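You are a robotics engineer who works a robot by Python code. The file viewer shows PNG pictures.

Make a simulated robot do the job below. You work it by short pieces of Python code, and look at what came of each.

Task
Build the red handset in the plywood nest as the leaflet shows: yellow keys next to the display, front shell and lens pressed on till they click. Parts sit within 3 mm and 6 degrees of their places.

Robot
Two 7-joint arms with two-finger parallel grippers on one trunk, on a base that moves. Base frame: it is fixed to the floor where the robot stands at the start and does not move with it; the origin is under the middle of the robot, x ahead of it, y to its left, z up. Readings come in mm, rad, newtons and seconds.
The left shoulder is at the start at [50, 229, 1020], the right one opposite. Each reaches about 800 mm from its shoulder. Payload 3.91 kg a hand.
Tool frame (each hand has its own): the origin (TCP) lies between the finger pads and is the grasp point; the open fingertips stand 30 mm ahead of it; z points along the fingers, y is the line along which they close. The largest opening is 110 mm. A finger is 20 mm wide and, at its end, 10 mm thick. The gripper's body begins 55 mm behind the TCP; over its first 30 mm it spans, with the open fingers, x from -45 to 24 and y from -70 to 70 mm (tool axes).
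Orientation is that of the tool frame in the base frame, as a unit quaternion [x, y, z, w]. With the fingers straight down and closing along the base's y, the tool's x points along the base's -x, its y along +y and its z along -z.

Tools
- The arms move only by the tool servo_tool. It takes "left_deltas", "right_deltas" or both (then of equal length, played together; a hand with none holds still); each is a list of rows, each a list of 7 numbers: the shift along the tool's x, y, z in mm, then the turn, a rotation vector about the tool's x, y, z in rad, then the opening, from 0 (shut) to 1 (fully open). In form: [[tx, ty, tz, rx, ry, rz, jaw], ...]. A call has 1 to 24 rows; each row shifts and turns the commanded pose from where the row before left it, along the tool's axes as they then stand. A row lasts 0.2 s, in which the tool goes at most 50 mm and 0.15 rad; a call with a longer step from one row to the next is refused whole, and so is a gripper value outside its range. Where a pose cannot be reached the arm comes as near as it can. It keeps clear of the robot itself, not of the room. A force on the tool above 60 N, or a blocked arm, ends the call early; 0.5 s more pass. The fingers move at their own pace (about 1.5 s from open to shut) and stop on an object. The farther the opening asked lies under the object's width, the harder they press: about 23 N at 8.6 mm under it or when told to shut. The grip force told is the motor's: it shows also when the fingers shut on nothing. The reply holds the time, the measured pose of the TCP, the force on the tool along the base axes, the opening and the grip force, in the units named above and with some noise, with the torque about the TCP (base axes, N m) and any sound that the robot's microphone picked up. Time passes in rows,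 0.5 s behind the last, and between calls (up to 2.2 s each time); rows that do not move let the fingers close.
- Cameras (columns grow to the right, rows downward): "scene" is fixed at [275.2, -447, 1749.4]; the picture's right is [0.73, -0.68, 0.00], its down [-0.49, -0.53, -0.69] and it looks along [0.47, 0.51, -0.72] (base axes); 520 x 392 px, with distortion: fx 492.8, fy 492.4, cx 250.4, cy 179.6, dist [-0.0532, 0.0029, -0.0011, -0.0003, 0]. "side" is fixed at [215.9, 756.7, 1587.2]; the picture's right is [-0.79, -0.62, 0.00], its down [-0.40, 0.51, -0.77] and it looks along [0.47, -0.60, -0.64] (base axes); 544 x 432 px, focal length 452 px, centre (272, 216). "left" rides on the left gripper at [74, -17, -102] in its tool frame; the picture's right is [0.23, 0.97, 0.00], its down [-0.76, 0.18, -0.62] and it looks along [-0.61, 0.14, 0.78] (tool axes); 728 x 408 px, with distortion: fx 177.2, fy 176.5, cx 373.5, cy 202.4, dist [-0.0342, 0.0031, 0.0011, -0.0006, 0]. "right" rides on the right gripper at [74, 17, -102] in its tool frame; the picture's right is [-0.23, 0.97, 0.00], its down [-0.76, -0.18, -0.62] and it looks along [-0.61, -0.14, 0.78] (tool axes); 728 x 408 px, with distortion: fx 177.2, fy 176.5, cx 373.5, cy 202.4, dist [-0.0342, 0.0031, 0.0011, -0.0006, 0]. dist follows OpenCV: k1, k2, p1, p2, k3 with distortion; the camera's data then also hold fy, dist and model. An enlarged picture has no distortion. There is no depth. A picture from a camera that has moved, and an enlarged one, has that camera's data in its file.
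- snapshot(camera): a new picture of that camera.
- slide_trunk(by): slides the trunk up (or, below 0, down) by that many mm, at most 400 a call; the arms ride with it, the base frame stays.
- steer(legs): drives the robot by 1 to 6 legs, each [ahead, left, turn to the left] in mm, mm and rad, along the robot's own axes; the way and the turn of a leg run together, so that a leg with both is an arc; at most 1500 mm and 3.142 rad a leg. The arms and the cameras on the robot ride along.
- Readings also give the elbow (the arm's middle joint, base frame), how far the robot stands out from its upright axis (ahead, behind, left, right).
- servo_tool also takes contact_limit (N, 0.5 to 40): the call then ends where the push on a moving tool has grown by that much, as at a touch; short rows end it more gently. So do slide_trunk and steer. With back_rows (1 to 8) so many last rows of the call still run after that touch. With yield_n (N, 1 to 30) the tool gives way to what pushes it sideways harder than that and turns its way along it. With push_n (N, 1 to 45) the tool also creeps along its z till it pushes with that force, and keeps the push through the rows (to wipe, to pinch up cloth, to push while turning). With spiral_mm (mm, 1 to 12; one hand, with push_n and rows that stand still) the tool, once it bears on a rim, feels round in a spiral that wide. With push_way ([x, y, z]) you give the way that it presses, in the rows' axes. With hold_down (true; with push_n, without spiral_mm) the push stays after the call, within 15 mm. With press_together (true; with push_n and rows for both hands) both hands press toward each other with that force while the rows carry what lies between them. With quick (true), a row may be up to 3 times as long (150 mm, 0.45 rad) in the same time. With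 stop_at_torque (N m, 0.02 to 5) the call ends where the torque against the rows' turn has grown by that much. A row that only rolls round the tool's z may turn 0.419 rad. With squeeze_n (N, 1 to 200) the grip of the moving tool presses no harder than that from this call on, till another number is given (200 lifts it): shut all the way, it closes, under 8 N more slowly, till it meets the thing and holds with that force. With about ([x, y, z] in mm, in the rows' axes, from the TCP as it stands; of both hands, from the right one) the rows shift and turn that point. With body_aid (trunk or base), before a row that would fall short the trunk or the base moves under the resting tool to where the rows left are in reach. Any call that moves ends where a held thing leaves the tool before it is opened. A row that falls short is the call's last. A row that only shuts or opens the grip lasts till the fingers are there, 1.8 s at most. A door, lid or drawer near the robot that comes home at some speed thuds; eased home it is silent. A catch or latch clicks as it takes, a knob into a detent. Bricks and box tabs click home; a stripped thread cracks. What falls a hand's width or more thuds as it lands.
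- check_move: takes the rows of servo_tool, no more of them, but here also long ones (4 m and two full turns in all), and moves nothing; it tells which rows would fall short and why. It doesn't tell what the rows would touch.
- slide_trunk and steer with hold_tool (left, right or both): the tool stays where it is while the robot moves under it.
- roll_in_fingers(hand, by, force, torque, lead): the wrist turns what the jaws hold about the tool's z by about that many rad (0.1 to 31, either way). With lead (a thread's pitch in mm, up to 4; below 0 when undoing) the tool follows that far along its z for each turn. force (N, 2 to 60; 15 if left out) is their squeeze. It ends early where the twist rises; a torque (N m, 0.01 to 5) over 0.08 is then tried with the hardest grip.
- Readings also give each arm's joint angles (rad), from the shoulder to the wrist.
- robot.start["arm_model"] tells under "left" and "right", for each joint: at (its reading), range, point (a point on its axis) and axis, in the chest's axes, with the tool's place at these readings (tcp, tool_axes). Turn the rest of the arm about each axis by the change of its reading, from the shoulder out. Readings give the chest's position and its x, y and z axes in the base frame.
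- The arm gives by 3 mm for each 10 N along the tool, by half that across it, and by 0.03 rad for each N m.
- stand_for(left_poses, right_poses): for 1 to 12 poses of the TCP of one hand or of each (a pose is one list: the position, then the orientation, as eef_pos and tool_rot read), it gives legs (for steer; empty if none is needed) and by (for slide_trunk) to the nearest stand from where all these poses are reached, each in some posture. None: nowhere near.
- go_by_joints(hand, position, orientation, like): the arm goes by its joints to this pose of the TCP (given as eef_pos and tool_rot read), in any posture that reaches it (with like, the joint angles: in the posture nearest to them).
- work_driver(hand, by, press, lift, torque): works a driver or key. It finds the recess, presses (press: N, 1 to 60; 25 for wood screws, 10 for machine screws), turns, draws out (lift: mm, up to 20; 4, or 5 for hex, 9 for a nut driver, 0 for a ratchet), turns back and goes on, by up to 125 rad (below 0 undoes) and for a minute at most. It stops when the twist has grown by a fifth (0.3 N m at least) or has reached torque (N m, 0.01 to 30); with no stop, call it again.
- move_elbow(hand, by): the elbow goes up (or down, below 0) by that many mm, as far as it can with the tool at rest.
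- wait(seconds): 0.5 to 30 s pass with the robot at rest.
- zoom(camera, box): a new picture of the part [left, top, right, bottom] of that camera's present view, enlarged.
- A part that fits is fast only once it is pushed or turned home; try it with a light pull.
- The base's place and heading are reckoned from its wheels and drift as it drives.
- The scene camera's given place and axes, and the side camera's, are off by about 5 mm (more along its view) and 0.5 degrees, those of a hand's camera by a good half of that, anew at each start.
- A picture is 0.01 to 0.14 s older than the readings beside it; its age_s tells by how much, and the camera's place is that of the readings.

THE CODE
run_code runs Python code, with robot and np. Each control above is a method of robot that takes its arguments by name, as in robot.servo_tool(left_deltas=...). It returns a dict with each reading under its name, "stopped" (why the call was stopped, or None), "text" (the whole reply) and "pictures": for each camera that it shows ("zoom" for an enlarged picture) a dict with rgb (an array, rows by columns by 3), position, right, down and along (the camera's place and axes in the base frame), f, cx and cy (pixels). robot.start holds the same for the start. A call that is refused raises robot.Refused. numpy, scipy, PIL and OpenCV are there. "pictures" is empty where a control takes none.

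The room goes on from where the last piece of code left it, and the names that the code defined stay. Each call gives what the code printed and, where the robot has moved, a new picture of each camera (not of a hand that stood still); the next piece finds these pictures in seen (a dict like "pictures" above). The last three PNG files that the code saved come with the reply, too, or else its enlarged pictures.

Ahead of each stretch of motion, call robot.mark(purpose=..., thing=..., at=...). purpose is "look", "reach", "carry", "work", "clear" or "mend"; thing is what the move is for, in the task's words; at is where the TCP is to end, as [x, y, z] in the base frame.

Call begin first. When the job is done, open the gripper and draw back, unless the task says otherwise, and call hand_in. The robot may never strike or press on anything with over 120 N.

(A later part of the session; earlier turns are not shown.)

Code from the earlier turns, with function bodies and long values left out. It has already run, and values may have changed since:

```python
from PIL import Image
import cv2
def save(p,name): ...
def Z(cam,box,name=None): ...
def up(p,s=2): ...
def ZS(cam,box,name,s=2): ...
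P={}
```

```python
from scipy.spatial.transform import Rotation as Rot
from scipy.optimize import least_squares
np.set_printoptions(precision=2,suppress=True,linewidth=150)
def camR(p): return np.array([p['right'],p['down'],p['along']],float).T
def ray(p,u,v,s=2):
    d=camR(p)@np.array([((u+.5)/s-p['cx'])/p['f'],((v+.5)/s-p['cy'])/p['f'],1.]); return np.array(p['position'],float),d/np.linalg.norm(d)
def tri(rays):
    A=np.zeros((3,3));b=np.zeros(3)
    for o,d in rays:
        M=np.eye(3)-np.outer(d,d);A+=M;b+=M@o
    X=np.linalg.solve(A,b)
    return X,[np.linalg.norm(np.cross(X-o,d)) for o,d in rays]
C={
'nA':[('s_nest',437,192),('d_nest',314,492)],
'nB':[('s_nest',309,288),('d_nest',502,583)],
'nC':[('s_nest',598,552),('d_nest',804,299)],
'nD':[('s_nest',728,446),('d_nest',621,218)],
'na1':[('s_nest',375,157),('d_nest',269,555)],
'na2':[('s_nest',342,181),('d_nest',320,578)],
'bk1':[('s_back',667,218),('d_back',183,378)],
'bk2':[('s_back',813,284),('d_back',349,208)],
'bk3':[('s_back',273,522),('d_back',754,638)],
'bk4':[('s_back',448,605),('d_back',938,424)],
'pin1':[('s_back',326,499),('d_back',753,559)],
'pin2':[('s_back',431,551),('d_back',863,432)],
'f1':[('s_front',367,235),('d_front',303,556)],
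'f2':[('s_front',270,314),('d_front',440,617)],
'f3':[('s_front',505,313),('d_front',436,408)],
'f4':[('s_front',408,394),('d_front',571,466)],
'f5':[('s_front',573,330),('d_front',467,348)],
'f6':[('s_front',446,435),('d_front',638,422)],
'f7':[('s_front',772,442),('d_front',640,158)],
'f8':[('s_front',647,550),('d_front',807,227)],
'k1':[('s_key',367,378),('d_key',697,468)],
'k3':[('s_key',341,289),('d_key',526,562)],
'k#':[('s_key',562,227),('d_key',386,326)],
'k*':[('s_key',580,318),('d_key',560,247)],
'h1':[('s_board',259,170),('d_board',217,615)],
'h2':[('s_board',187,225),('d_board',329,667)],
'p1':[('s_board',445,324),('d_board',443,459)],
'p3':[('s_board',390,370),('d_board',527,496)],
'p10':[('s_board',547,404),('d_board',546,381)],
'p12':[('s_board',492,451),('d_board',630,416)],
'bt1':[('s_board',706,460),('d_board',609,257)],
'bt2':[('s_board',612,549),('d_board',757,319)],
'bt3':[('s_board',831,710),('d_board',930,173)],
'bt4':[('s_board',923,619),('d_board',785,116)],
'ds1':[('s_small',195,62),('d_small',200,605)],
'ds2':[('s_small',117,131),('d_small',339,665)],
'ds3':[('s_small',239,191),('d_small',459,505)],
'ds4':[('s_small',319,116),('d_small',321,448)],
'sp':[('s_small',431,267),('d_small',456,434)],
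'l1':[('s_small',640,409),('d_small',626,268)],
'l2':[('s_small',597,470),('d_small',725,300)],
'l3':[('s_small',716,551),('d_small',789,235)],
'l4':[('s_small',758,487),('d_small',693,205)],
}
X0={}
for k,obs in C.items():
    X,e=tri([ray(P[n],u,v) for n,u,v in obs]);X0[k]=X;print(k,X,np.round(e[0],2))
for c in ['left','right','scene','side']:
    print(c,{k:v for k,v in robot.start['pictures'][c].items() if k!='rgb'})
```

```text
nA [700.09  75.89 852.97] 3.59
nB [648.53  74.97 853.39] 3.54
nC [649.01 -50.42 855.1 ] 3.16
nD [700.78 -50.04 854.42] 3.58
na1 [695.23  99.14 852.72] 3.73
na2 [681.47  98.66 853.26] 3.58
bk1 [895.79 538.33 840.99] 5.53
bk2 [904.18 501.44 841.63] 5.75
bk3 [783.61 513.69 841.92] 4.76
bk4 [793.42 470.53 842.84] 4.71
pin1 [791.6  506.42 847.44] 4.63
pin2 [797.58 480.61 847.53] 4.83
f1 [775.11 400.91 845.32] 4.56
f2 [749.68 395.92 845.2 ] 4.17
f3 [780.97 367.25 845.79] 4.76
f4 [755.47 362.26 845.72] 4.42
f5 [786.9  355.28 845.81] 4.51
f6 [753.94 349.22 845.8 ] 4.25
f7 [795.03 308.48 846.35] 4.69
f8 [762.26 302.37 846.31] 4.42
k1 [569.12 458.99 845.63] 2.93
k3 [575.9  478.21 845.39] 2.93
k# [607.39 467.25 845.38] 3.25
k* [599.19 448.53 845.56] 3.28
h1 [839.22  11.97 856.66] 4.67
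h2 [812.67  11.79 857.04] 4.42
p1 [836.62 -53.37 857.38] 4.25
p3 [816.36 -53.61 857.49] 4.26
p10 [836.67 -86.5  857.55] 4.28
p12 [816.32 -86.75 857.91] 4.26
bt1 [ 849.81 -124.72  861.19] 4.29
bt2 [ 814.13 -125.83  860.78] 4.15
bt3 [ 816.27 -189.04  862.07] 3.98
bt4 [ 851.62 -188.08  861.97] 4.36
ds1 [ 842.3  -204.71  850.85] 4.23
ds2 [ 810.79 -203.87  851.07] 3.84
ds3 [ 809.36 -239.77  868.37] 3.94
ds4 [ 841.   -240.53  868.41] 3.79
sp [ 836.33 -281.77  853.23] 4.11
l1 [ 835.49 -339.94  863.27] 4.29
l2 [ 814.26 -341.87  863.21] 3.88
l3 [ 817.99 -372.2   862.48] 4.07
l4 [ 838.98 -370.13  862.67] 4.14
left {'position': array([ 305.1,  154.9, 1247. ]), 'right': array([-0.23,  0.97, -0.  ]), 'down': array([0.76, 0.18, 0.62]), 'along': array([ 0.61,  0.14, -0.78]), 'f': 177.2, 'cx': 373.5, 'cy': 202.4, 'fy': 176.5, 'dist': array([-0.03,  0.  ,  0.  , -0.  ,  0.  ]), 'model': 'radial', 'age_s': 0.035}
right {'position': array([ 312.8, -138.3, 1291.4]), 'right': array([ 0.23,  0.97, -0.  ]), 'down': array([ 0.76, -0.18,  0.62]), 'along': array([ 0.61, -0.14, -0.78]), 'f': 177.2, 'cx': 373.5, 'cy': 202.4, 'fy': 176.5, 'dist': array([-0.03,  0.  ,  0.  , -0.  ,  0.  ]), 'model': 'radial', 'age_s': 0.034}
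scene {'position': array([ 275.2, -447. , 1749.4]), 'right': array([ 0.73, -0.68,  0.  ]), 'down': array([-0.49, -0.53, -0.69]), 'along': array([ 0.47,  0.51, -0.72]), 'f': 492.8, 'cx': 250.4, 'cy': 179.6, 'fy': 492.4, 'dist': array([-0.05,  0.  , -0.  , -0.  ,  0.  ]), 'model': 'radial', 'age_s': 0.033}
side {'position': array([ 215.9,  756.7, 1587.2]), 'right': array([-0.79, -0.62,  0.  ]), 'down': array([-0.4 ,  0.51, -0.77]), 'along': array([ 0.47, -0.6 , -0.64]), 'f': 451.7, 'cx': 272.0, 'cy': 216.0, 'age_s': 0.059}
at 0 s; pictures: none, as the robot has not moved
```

```python
import time
P['s_all']=ZS('scene',[0,0,520,392],'a.png')
P['d_all']=ZS('side',[0,0,544,432],'b.png')
P['r_all']=ZS('right',[200,0,728,296],'c.png')
np.set_printoptions(precision=4)
for k in ['s_all','d_all','r_all','s_back','d_back']:
    print({a:(v if a!='rgb' else v.shape) for a,v in P[k].items()})
print({k:v for k,v in robot.start.items() if k not in('pictures','arm_model','text')})
np.set_printoptions(precision=2)
print([m for m in dir(robot) if not m.startswith('_')])
```

```text
{'position': array([ 275.2, -447. , 1749.4]), 'right': array([ 0.7305, -0.683 ,  0.    ]), 'down': array([-0.4928, -0.527 , -0.6924]), 'along': array([ 0.4729,  0.5058, -0.7215]), 'f': 479.2, 'cx': 249.8, 'cy': 178.6, 'age_s': 0.033, 'rgb': (392, 520, 3)}
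{'position': array([ 215.9,  756.7, 1587.2]), 'right': array([-0.787, -0.617,  0.   ]), 'down': array([-0.3966,  0.5059, -0.766 ]), 'along': array([ 0.4726, -0.6028, -0.6428]), 'f': 451.7, 'cx': 272.0, 'cy': 216.0, 'age_s': 0.059, 'rgb': (432, 544, 3)}
{'position': array([ 312.8, -138.3, 1291.4]), 'right': array([ 0.2287,  0.9735, -0.0004]), 'down': array([ 0.7612, -0.1786,  0.6236]), 'along': array([ 0.6069, -0.143 , -0.7818]), 'f': 220.1, 'cx': 235.4, 'cy': 281.0, 'age_s': 0.034, 'rgb': (409, 728, 3)}
{'position': array([ 275.2, -447. , 1749.4]), 'right': array([ 0.7305, -0.683 ,  0.    ]), 'down': array([-0.4928, -0.527 , -0.6924]), 'along': array([ 0.4729,  0.5058, -0.7215]), 'f': 3617.6, 'cx': 888.9, 'cy': 587.0, 'age_s': 0.033, 'rgb': (392, 520, 3)}
{'position': array([ 215.9,  756.7, 1587.2]), 'right': array([-0.787, -0.617,  0.   ]), 'down': array([-0.3966,  0.5059, -0.766 ]), 'along': array([ 0.4726, -0.6028, -0.6428]), 'f': 2925.3, 'cx': 1360.0, 'cy': -399.2, 'age_s': 0.059, 'rgb': (432, 544, 3)}
{'stopped': None, 'time_s': 0.0, 'left_eef_pos': [379.8, 172.4, 1144.7], 'left_tool_rot': [0.0, 1.0, 0.0, 0.0], 'left_ft_force': [0.3, 0.4, 0.6], 'left_torque': [0.02, 0.03, -0.01], 'left_grip_width': 110.4, 'left_finger_force': 0.0, 'left_joint angles': [2.316, 0.648, -1.545, 1.574, -0.929, 2.011, -2.058], 'left_elbow': [239.8, 399.0, 1197.3], 'right_eef_pos': [388.1, -156.0, 1189.7], 'right_tool_rot': [0.0, 1.0, 0.0, -0.001], 'right_ft_force': [0.0, 0.0, -0.4], 'right_torque': [-0.02, 0.01, -0.03], 'right_grip_width': 110.2, 'right_finger_force': 0.0, 'right_joint angles': [2.484, 0.52, -1.723, 1.374, -0.822, 2.011, -2.176], 'right_elbow': [222.2, -367.4, 1237.4], 'trunk travel left (down, up)': [-240.0, 263.0], 'robot x, y, heading': [-2.6, 2.0, -0.001], 'stands out':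 [434.0, 295.0, 463.0, 433.0], 'chest position': [1.0, 1.0, 1020.6], 'chest axes': [[1.0, 0.0, 0.0], [0.0, 1.0, 0.0], [0.0, 0.0, 1.0]]}
['Refused', 'start']
at 0 s; pictures: a.png, b.png, c.png
```

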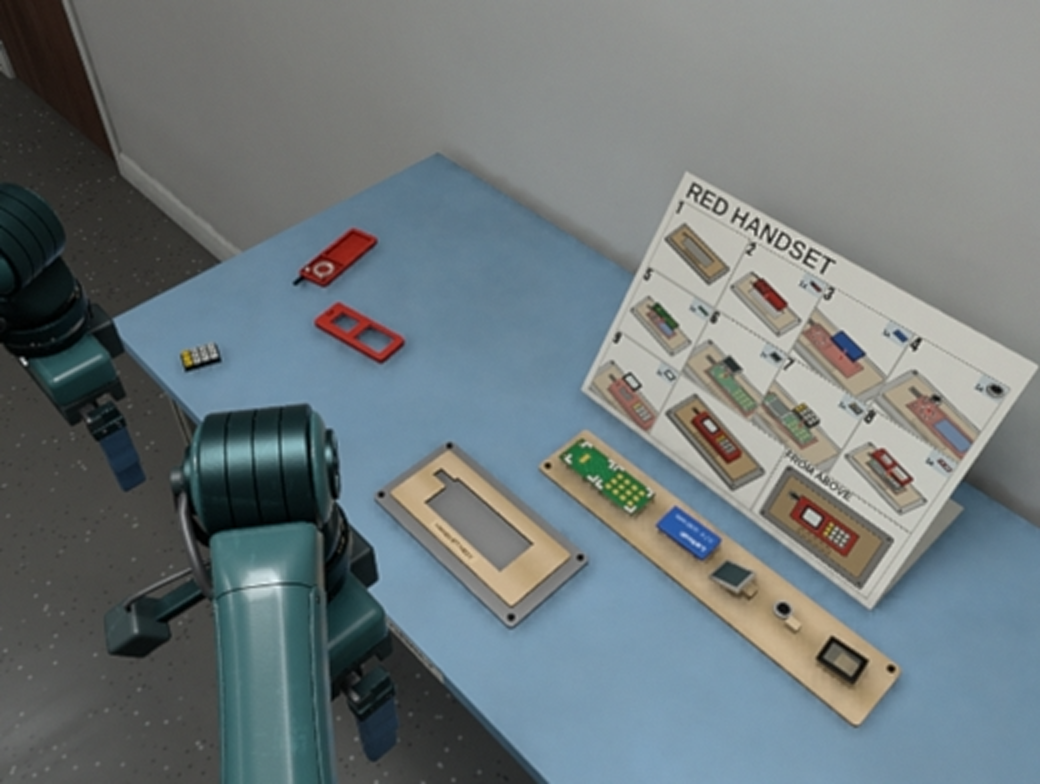

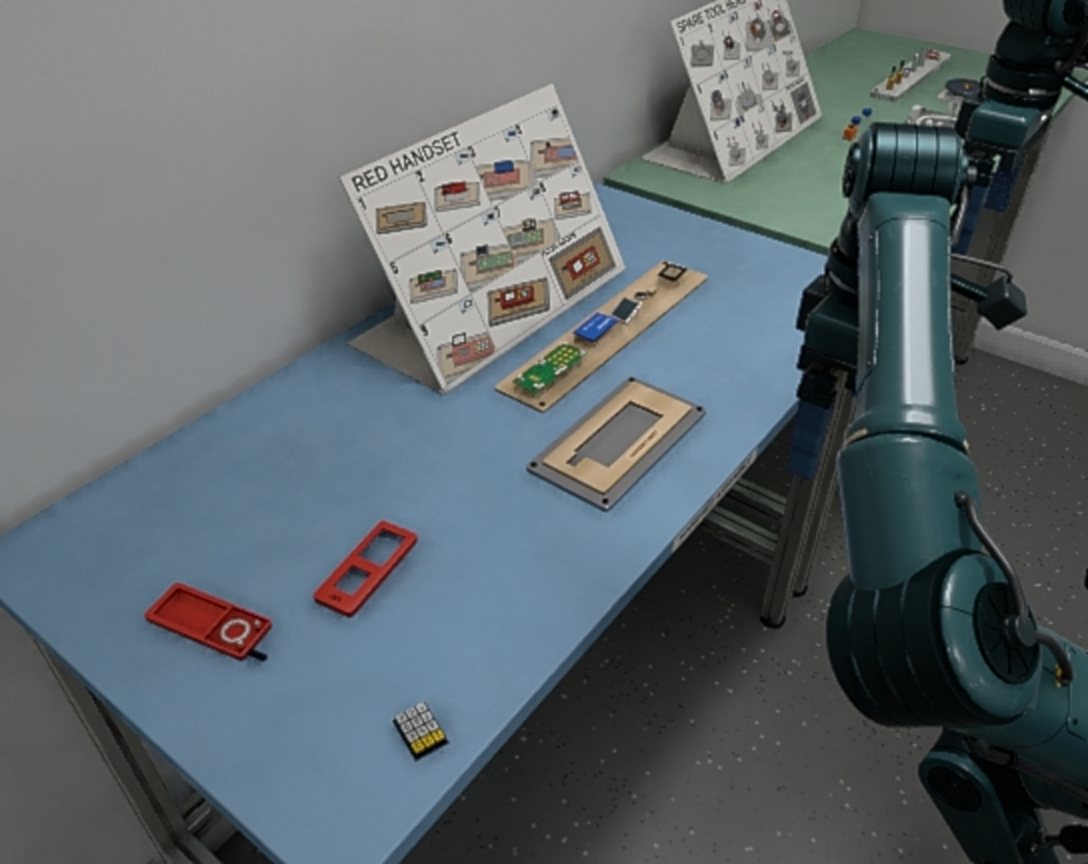

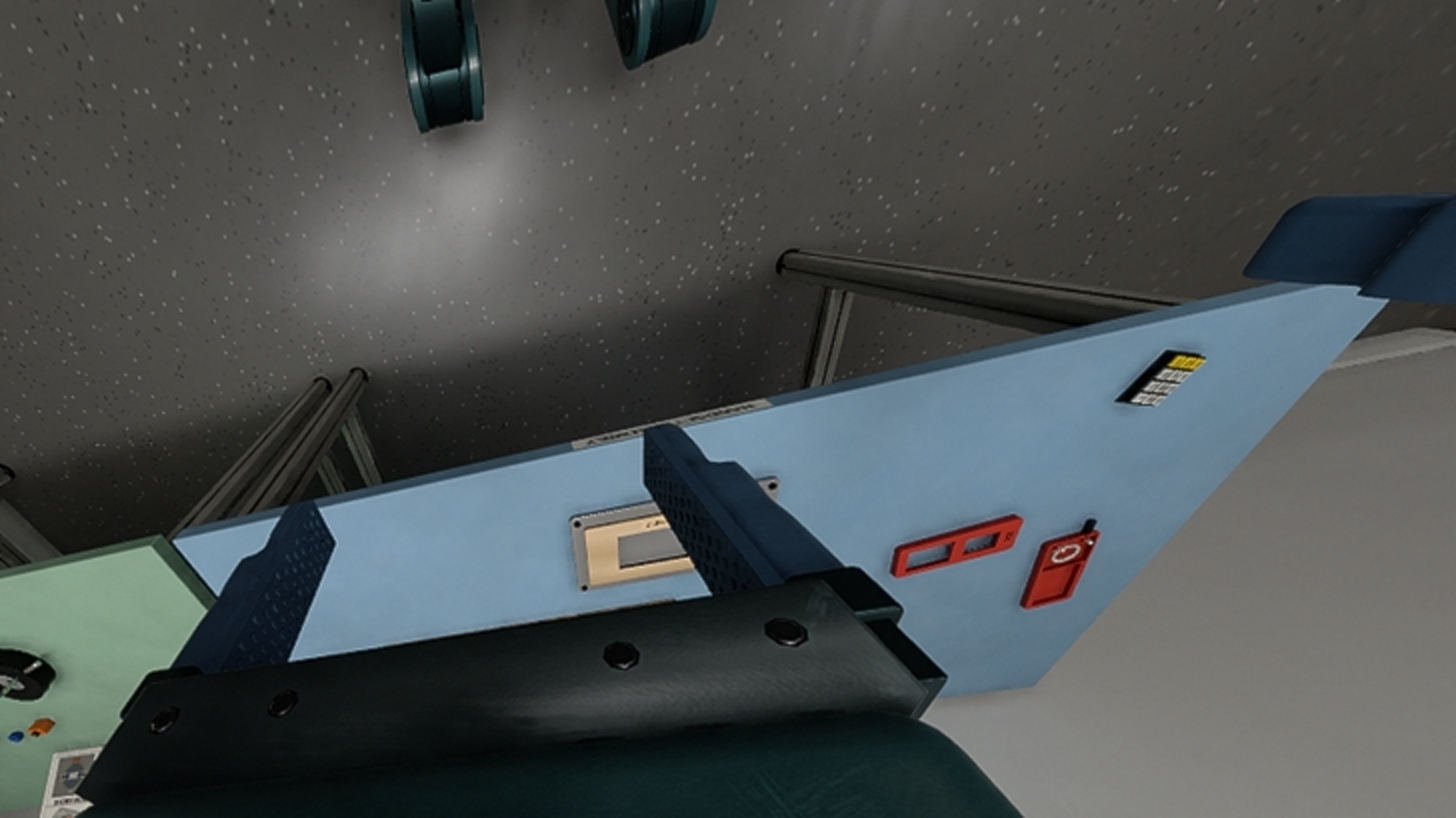

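```python
def onz(p,u,v,z,s=2):
    o,d=ray(p,u,v,s);return o+d*(z-o[2])/d[2]
for k,(a,b) in {'TL':((686,172),(341,178)),'TR':((1038,366),(553,85)),'BL':((582,391),(444,391)),'BR':((871,608),(624,267))}.items():
    print(k,tri([ray(P['s_all'],*a),ray(P['d_all'],*b)]))
print(onz(P['s_all'],115,319,835),onz(P['s_all'],548,782,840),onz(P['d_all'],385,862,835),onz(P['d_all'],795,402,840))
print('knee',onz(P['r_all'],450,125,400),onz(P['r_all'],450,125,600),onz(P['r_all'],450,125,100))
pl=robot.start['pictures']['left'];pr=robot.start['pictures']['right']
def undist(p,u,v):
    K=np.array([[p['f'],0,p['cx']],[0,p.get('fy',p['f']),p['cy']],[0,0,1]])
    n=cv2.undistortPoints(np.array([[[u,v]]],float),K,np.array(p.get('dist',np.zeros(5)),float))[0,0]
    d=camR(p)@np.array([n[0],n[1],1]);return np.array(p['position']),d/np.linalg.norm(d)
print(tri([undist(pl,378,33),undist(pr,445,11)]),tri([undist(pl,296,12),undist(pr,364,34)]))
def ZA(cam,box,n=4):
    ps=[Z(cam,box) for i in range(n)]
    p=dict(ps[0]);p['rgb']=np.mean([np.asarray(q['rgb'],float) for q in ps],0);p['cam']=cam
    for k in['position','right','down','along']: p[k]=np.mean([q[k] for q in ps],0)
    p['sd']=np.std([np.asarray(q['rgb'],float) for q in ps],0).mean()
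    return p
t=time.time();p=ZA('scene',[130,100,200,153]);print(time.time()-t,p['sd'])
def Rdown(yaw):
    # tool z down, tool x along base heading yaw
    x=np.array([np.cos(yaw),np.sin(yaw),0]);z=np.array([0,0,-1.]);return np.array([x,np.cross(z,x),z]).T
def quat(R): return list(Rot.from_matrix(R).as_quat())
d=np.radians
for ly,lname in[(0,'cam at antenna end'),(180,'cam at bottom end')]:
  for ry in (90,-90):
    L=[[845,505,870]+quat(Rdown(d(192+ly))),[775,365,870]+quat(Rdown(d(100+ly))),[588,463,870]+quat(Rdown(d(161+ly))),[675,13,880]+quat(Rdown(d(90+ly)))]
    Rr=[[826,-40,880]+quat(Rdown(d(ry))),[827,-356,880]+quat(Rdown(d(ry))),[675,45,880]+quat(Rdown(d(ry)))]
    print(lname,ry,robot.stand_for(left_poses=L,right_poses=Rr)['text'])
```

```text
TL (array([1063.06,   77.63, 1104.22]), [np.float64(5.525145914011862), np.float64(5.525145914012356)])
TR (array([1056.94, -343.02, 1106.67]), [np.float64(3.8948883446394813), np.float64(3.8948883446400555)])
BL (array([913.75,  76.58, 841.8 ]), [np.float64(6.670154370828262), np.float64(6.670154370828261)])
BR (array([ 908.09, -343.51,  846.41]), [np.float64(4.786543812553897), np.float64(4.786543812553683)])
[537.98 607.   835.  ] [ 532.87 -237.42  840.  ] [530.63 567.52 835.  ] [ 538.17 -200.1   840.  ]
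knee [ 211.92 -145.17  400.  ] [ 234.56 -143.63  600.  ] [ 177.97 -147.49  100.  ]
(array([211.82, 149.12, 385.63]), [np.float64(1.8236465448311925), np.float64(1.823646544831242)]) (array([ 210.14, -151.71,  346.07]), [np.float64(3.6688403471579374), np.float64(3.668840347157927)])
1.814467430114746 0.6181890112478295
cam at antenna end 90 legs: [[375.0, 75.0, 0.0]]
by: 0.0
cam at antenna end -90 legs: [[375.0, 75.0, 0.0]]
by: 0.0
cam at bottom end 90 legs: [[375.0, 75.0, 0.0]]
by: 0.0
cam at bottom end -90 legs: [[375.0, 75.0, 0.0]]
by: 0.0
at 0 s; pictures: scene, side, 025_zoom.png, 026_zoom.png, 027_zoom.png
```

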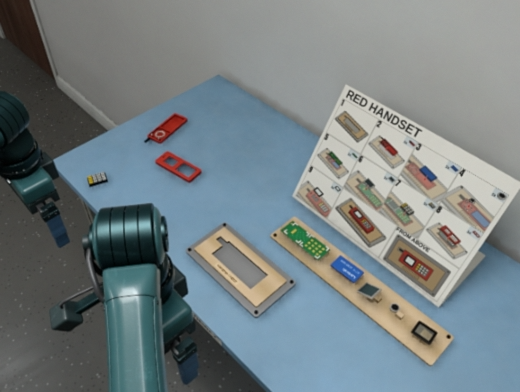

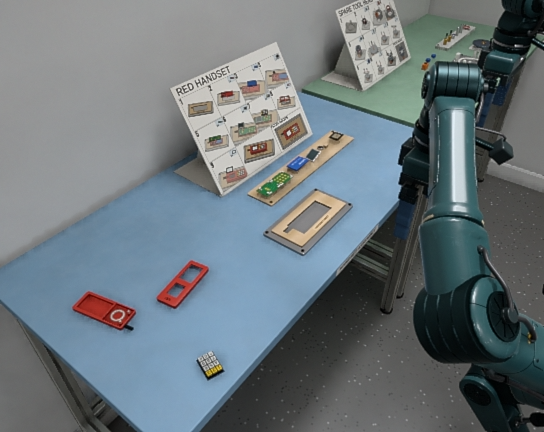

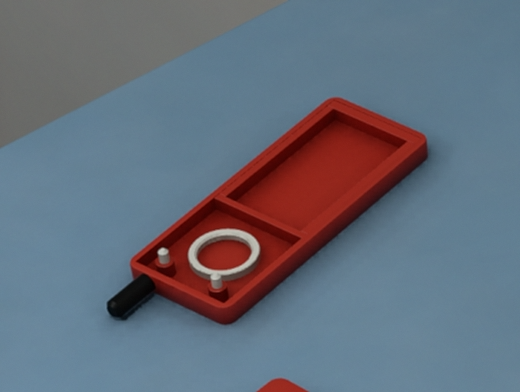

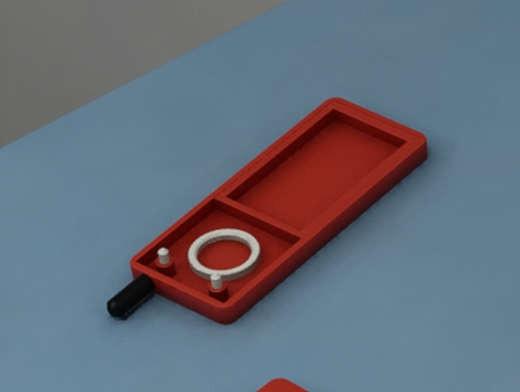

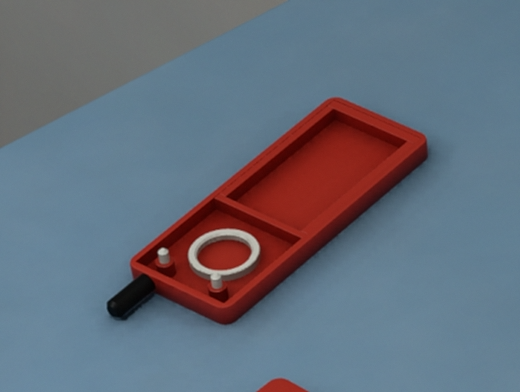

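```python
def blank(): Image.fromarray(np.zeros((8,8,3),np.uint8)).save('a.png')
CORR={c:np.zeros(6) for c in['scene','side','left','right']}   # camera-frame shift (mm), rotvec (rad)
def orth(R):
    U,_,Vt=np.linalg.svd(R);return U@Vt
def campose(p,corr=None):
    c=(corr or CORR)[p['cam']]
    if 'R0' not in p: p['R0']=orth(camR(p))
    R=p['R0'];return np.array(p['position'],float)+R@c[:3],R@Rot.from_rotvec(c[3:]).as_matrix()
def proj(p,X,corr=None):
    # pixel-index coordinates
    o,R=campose(p,corr);Y=(np.asarray(X,float)-o)@R
    return np.stack([p['f']*Y[...,0]/Y[...,2]+p['cx']-.5,p['f']*Y[...,1]/Y[...,2]+p['cy']-.5],-1)
def ray(p,u,v,s=2):
    o,R=campose(p);d=R@np.array([((u+.5)/s-p['cx'])/p['f'],((v+.5)/s-p['cy'])/p['f'],1.]);return o,d/np.linalg.norm(d)
for k in P: P[k]['cam']={'s':'scene','d':'side','r':'right'}[k[0]]
RAW={c:dict(robot.start['pictures'][c],cam=c) for c in CORR}
def rawproj(p,X):
    o,R=campose(p);Y=(np.atleast_2d(np.asarray(X,float))-o)@R
    K=np.array([[p['f'],0,p['cx']],[0,p.get('fy',p['f']),p['cy']],[0,0,1]])
    return cv2.projectPoints(Y,np.zeros(3),np.zeros(3),K,np.array(p.get('dist',np.zeros(5)),float))[0][:,0]
def look(cam,X,zoom=6,n=1):
    p=RAW[cam];h,w=p['rgb'].shape[:2];u,v=rawproj(p,X).mean(0)
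    bw,bh=w/zoom,h/zoom
    l=int(round(np.clip(u-bw/2,0,w-bw)));t=int(round(np.clip(v-bh/2,0,h-bh)))
    return ZA(cam,[l,t,min(w,l+int(round(bw))),min(h,t+int(round(bh)))],n)
CEN={'nest':[675,22,853],'nestT':[675,95,850],'nestB':[675,-70,850],'back':[838,505,840],'front':[773,357,842],'key':[588,463,842],'board':[826,-42,857],'batt':[833,-157,860],'disp':[826,-222,858],'spk':[836,-282,853],'lens':[827,-356,860]}
S0={}
for k,X in CEN.items():
    for c in['scene','side']: S0[k,c]=look(c,X,6 if k!='nest' else 5.5,2)
# point bundle with level constraints
keys=list(C);groups=[['nA','nB','nC','nD','na1','na2'],['bk1','bk2','bk3','bk4'],['f%d'%i for i in range(1,9)],['k1','k3','k#','k*'],['h1','h2','p1','p3','p10','p12'],['bt1','bt2','bt3','bt4']]
def res(x):
    corr={'scene':x[:6],'side':x[6:12]};X=dict(zip(keys,x[12:].reshape(-1,3)));r=[]
    for k in keys:
        for n,u,v in C[k]: r+=list((proj(P[n],X[k],corr)-((np.array([u,v])+.5)/2-.5))/0.7)
    for g in groups:
        z=np.array([X[k][2] for k in g]);r+=list((z-z.mean())/0.05)
    for c in corr.values(): r+=list(c/np.array([3,3,6,.005,.005,.005]))
    return np.array(r)
s=least_squares(res,np.r_[np.zeros(12),np.ravel([X0[k] for k in keys])],x_scale='jac',loss='soft_l1')
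print(s.cost,s.x[:3],np.degrees(s.x[3:6]),s.x[6:9],np.degrees(s.x[9:12]))
CORR['scene']=s.x[:6].copy();CORR['side']=s.x[6:12].copy()
X1=dict(zip(keys,s.x[12:].reshape(-1,3)))
for k in keys: print(k,X1[k],end='; ')
blank()
```

```text
14.065747002082475 [-0.6   0.11 -2.86] [ 0.66 -0.11 -0.14] [-0.63 -0.03  2.8 ] [-0.01 -0.07  0.1 ]
nA [700.73  83.22 860.75]; nB [649.6   82.31 860.76]; nC [650.69 -43.05 860.76]; nD [702.11 -42.58 860.76]; na1 [695.81 106.44 860.75]; na2 [682.28 105.84 860.76]; bk1 [891.57 542.12 855.87]; bk2 [900.38 505.7  855.88]; bk3 [780.68 517.91 855.88]; bk4 [790.9  475.25 855.89]; pin1 [788.62 510.71 861.21]; pin2 [794.81 485.21 860.97]; f1 [773.27 406.36 857.36]; f2 [747.91 401.44 857.35]; f3 [779.37 373.03 857.36]; f4 [753.98 368.09 857.35]; f5 [785.27 361.12 857.36]; f6 [752.5  355.14 857.35]; f7 [793.68 314.66 857.36]; f8 [761.09 308.64 857.35]; k1 [568.48 464.04 857.97]; k3 [575.07 483.03 857.98]; k# [606.35 472.19 857.97]; k* [598.34 453.7  857.97]; h1 [839.54  19.32 864.48]; h2 [813.2   19.1  864.48]; p1 [837.23 -45.95 864.48]; p3 [817.1  -46.17 864.48]; p10 [837.41 -79.   864.47]; p12 [817.28 -79.31 864.48]; bt1 [ 850.75 -117.26  867.62]; bt2 [ 815.03 -118.26  867.61]; bt3 [ 817.71 -181.61  867.62]; bt4 [ 852.97 -180.66  867.63]; ds1 [ 843.63 -197.17  856.71]; ds2 [ 812.21 -196.37  856.66]; ds3 [ 810.97 -232.36  873.54]; ds4 [ 842.39 -233.18  873.67]; sp [ 838.   -274.26  858.43]; l1 [ 837.41 -332.5   867.98]; l2 [ 816.23 -334.48  867.72]; l3 [ 820.08 -364.82  866.82]; l4 [ 840.95 -362.71  867.18];
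at 0 s; pictures: a.png
```

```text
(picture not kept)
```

```python
from scipy.ndimage import map_coordinates, gaussian_filter
def T_(pos,yaw=0,R=None):
    T=np.eye(4);T[:3,:3]=Rot.from_euler('z',yaw,degrees=True).as_matrix() if R is None else R;T[:3,3]=pos;return T
def ap(T,X): return np.asarray(X,float)@T[:3,:3].T+T[:3,3]
def ortho(p,T,xr,yr,z=0,s=8,gain=1.0,gam=1.0,tick=True):
    # picture: columns = -Y (top of handset at left), rows = -X (far side up)
    ys=yr[1]-(np.arange(int((yr[1]-yr[0])*s))+.5)/s;xs=xr[1]-(np.arange(int((xr[1]-xr[0])*s))+.5)/s
    Yg,Xg=np.meshgrid(ys,xs);uv=proj(p,ap(T,np.stack([Xg,Yg,np.full_like(Xg,z)],-1)))
    im=cv2.remap(np.asarray(p['rgb'],np.float32),uv[...,0].astype(np.float32),uv[...,1].astype(np.float32),cv2.INTER_CUBIC)
    im=np.clip(255*(np.clip(im,0,255)*gain/255)**gam,0,255).astype(np.uint8).copy()
    if tick:
      for y in range(int(np.ceil(yr[0]/5))*5,int(yr[1])+1,5):
        c=int((yr[1]-y)*s)
        if y%10==0: cv2.putText(im,str(y),(c-10,12),0,.38,(255,255,0),1)
        for x in range(int(np.ceil(xr[0]/5))*5,int(xr[1])+1,5):
            r=int((xr[1]-x)*s);cv2.circle(im,(c,r),1 if x%10==0 and y%10==0 else 0,(0,255,255),-1)
      for x in range(int(np.ceil(xr[0]/10))*10,int(xr[1])+1,10): cv2.putText(im,str(x),(0,int((xr[1]-x)*s)+4),0,.38,(255,255,0),1)
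    return im
def sv(im,n): Image.fromarray(np.clip(im,0,255).astype(np.uint8)).save(n)
def yawof(v): return np.degrees(np.arctan2(v[1],v[0]))-90
X=X1
TT={}
TT['nest']=T_((X['nA']+X['nB']+X['nC']+X['nD'])/4,yawof(X['nA']+X['nB']-X['nC']-X['nD']))
v=(X['bk3']+X['bk4']-X['bk1']-X['bk2'])/2;u=v/np.linalg.norm(v)
TT['back']=T_((X['bk3']+X['bk4'])/2-u*58.5,yawof(v))
v=(X['f1']+X['f2']-X['f7']-X['f8'])/2;u=v/np.linalg.norm(v)
TT['front']=T_((X['f7']+X['f8'])/2+u*51,yawof(v))
TT['key']=T_((X['k1']+X['k3']+X['k#']+X['k*'])/4,yawof(X['k3']-X['k#']))
v=(X['h1']+X['h2']-X['p10']-X['p12'])/2;u=v/np.linalg.norm(v)
TT['board']=T_((X['h1']+X['h2'])/2-u*52.5,yawof(v))
TT['batt']=T_((X['bt1']+X['bt2']+X['bt3']+X['bt4'])/4,yawof(X['bt1']+X['bt2']-X['bt3']-X['bt4']))
for n,k in zip('abc',['back','front','board']):
    sv(np.vstack([ortho(S0[k,c],TT[k],(-34,34),(-72,88 if k=='back' else 72),gam=.8) for c in['scene','side']]),n+'.png')
```

```text
at 0 s; pictures: a.png, b.png, c.png
```

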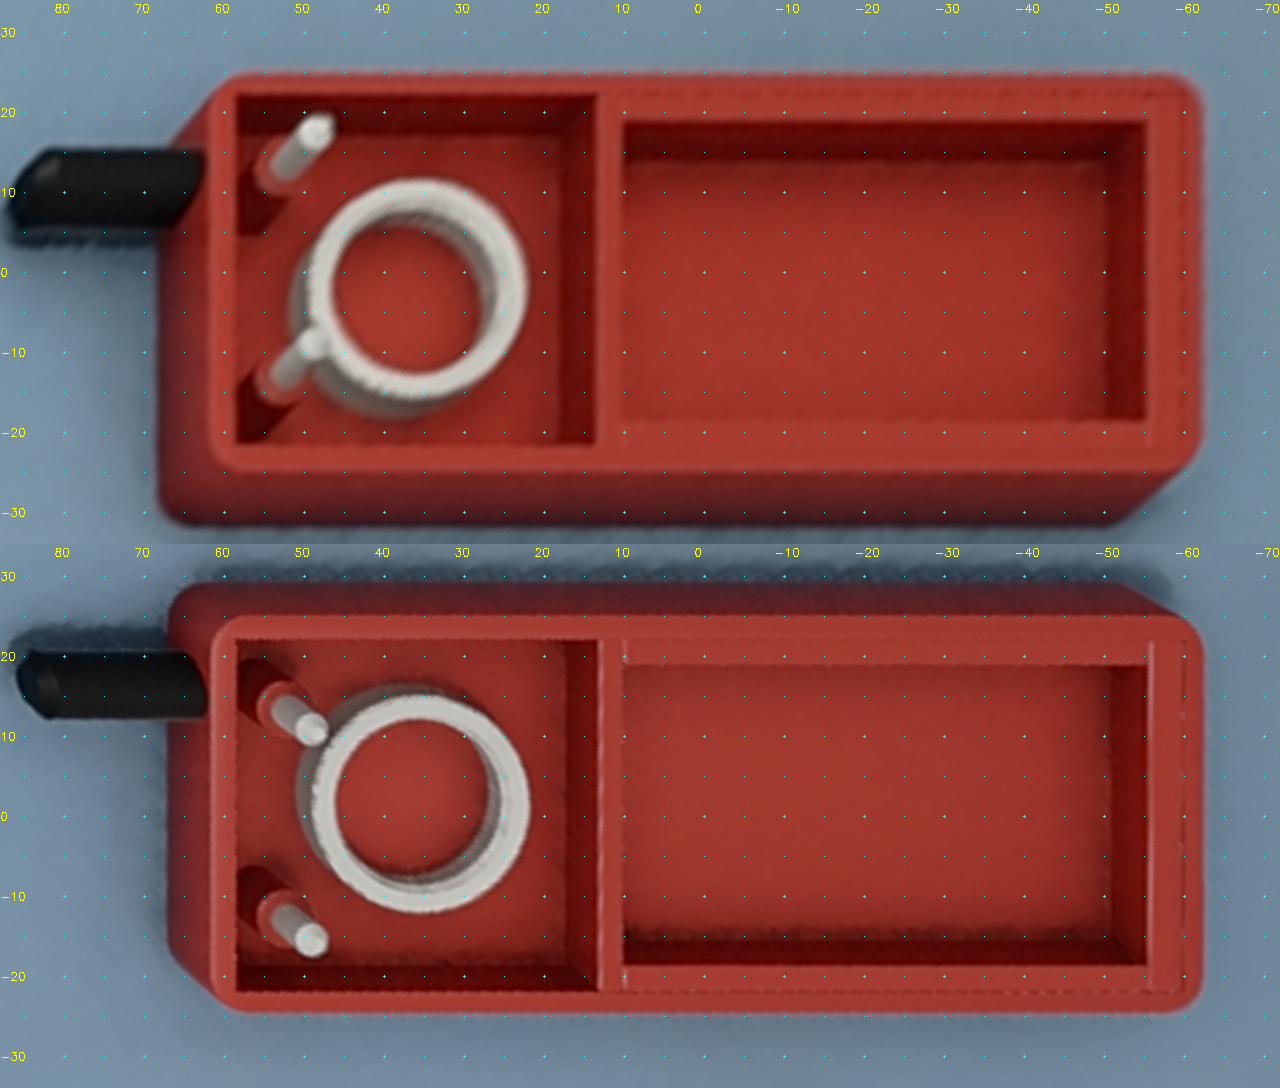

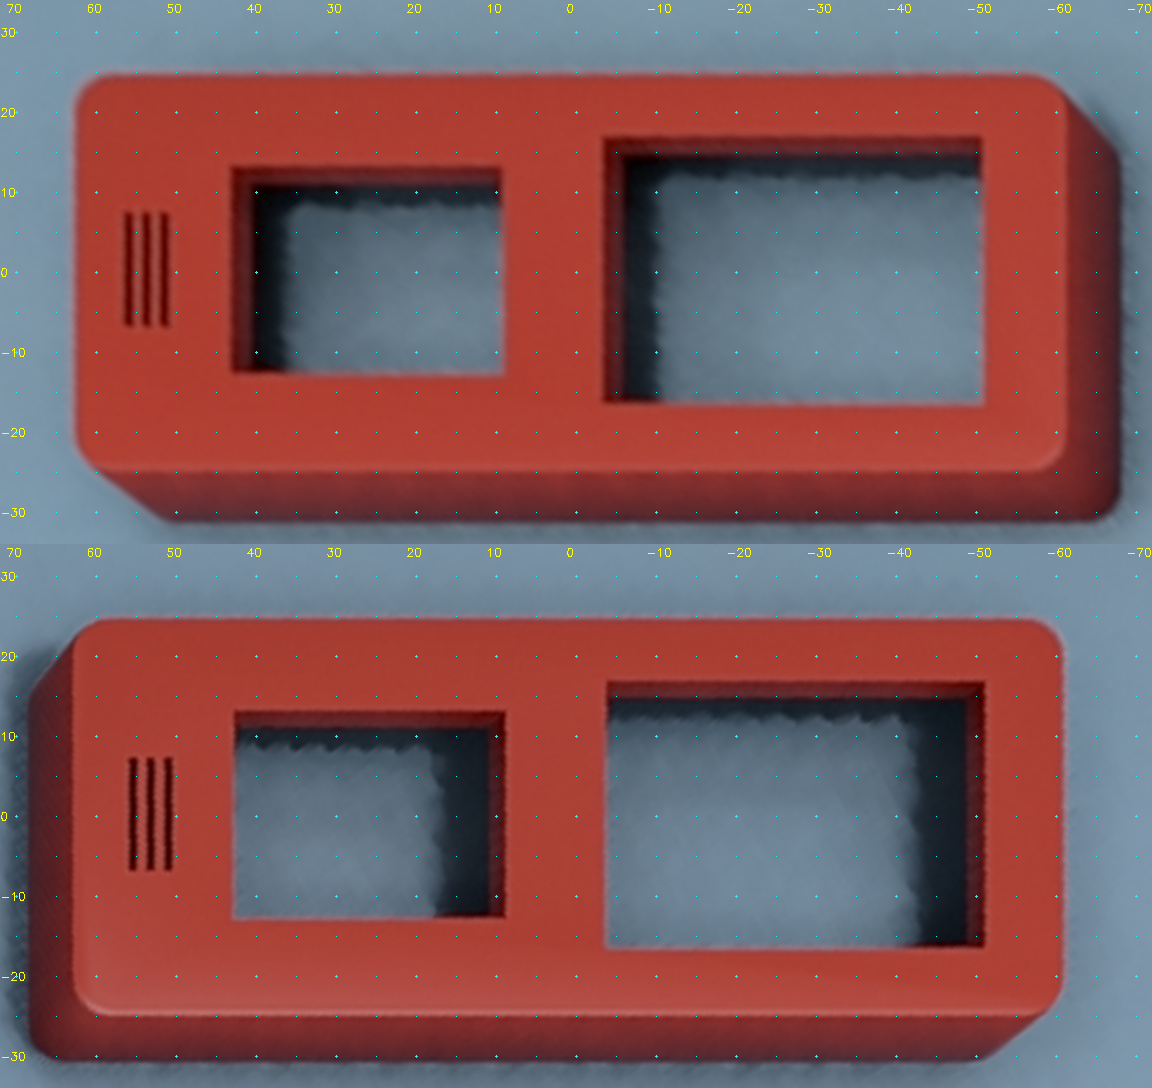

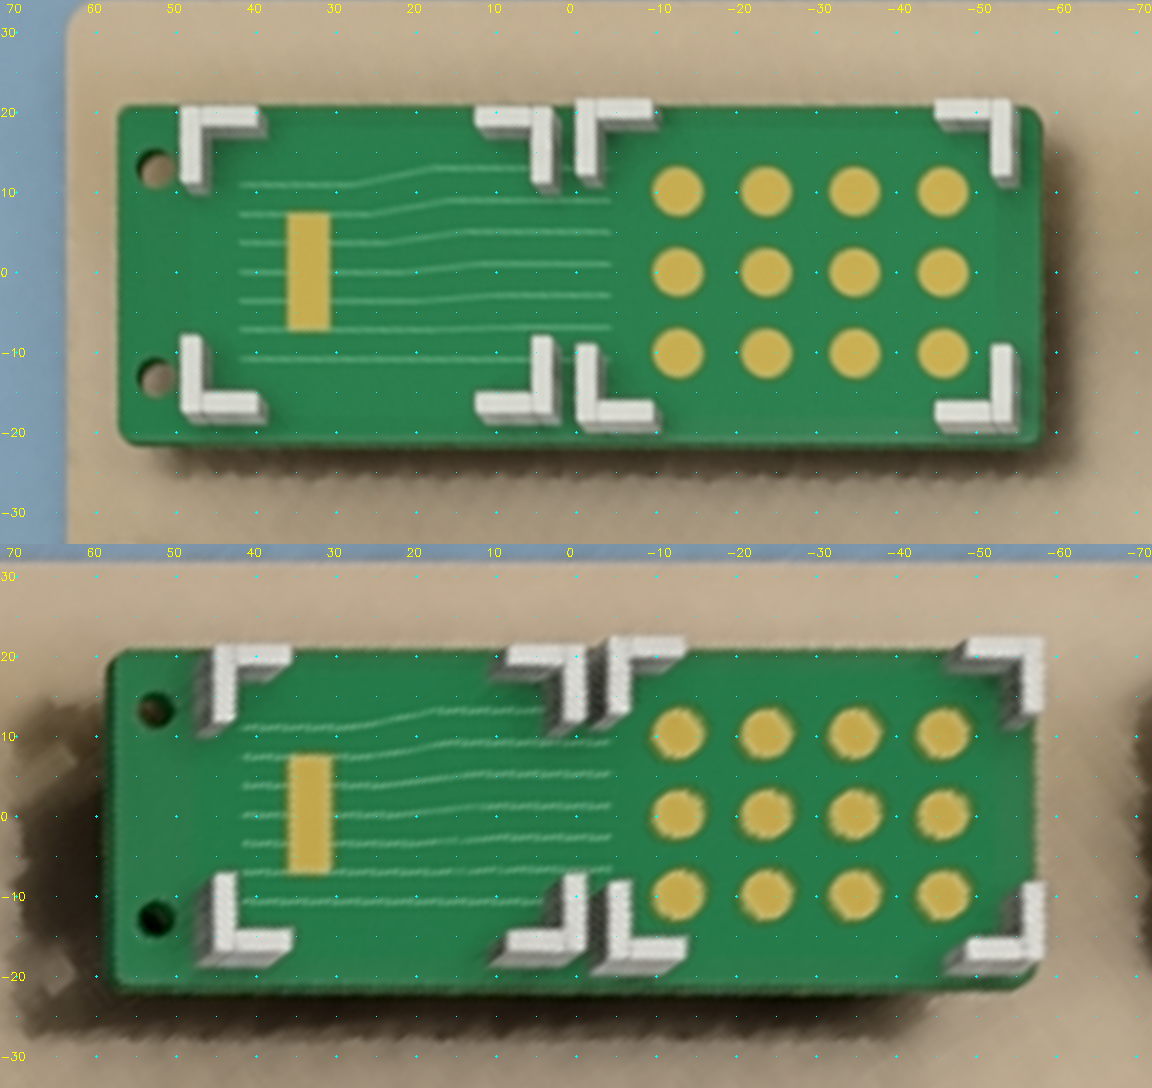

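```python
def frame(c,ey,ex):
    ey=ey/np.linalg.norm(ey);ez=np.cross(ex,ey);ez/=np.linalg.norm(ez);return T_(c,R=np.array([np.cross(ey,ez),ey,ez]).T)
TT['disp']=frame((X['ds1']+X['ds2']+X['ds3']+X['ds4'])/4,X['ds1']+X['ds2']-X['ds3']-X['ds4'],X['ds1']-X['ds2']-X['ds3']+X['ds4'])
TT['lens']=T_((X['l1']+X['l2']+X['l3']+X['l4'])/4,yawof(X['l1']+X['l2']-X['l3']-X['l4']))
TT['spk']=T_(X['sp'],0)
sv(np.vstack([ortho(S0['nest',c],TT['nest'],(-34,34),(-72,92),s=6,gam=.8) for c in['scene','side']]),'a.png')
sv(np.vstack([np.hstack([ortho(S0[k,c],TT[k],(-28,28),yr,gam=.55) for k,yr in[('key',(-36,36)),('batt',(-42,42))]]) for c in['scene','side']]),'b.png')
sv(np.vstack([np.hstack([ortho(S0[k,c],TT[k],(-26,26),yr,gam=.6) for k,yr in[('disp',(-32,28)),('spk',(-30,18)),('lens',(-30,34))]]) for c in['scene','side']]),'c.png')
for k in TT: print(k,TT[k][:3,3],Rot.from_matrix(TT[k][:3,:3]).as_euler('xyz',degrees=True))
```

```text
nest [675.78  19.98 860.76] [0.   0.   0.56]
back [842.57 510.66 855.88] [  0.     0.   103.93]
front [768.25 361.83 857.36] [ 0.    0.   10.32]
key [587.06 468.24 857.97] [ 0.    0.   70.89]
board [826.89 -33.29 864.48] [0.   0.   0.57]
batt [ 834.12 -149.45  867.62] [0.   0.   2.21]
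disp [ 827.3  -214.77  865.15] [-25.16  -0.32  -1.83]
lens [ 828.67 -348.63  867.43] [0.   0.   6.95]
spk [ 838.   -274.26  858.43] [0. 0. 0.]
at 0 s; pictures: a.png, b.png, c.png
```

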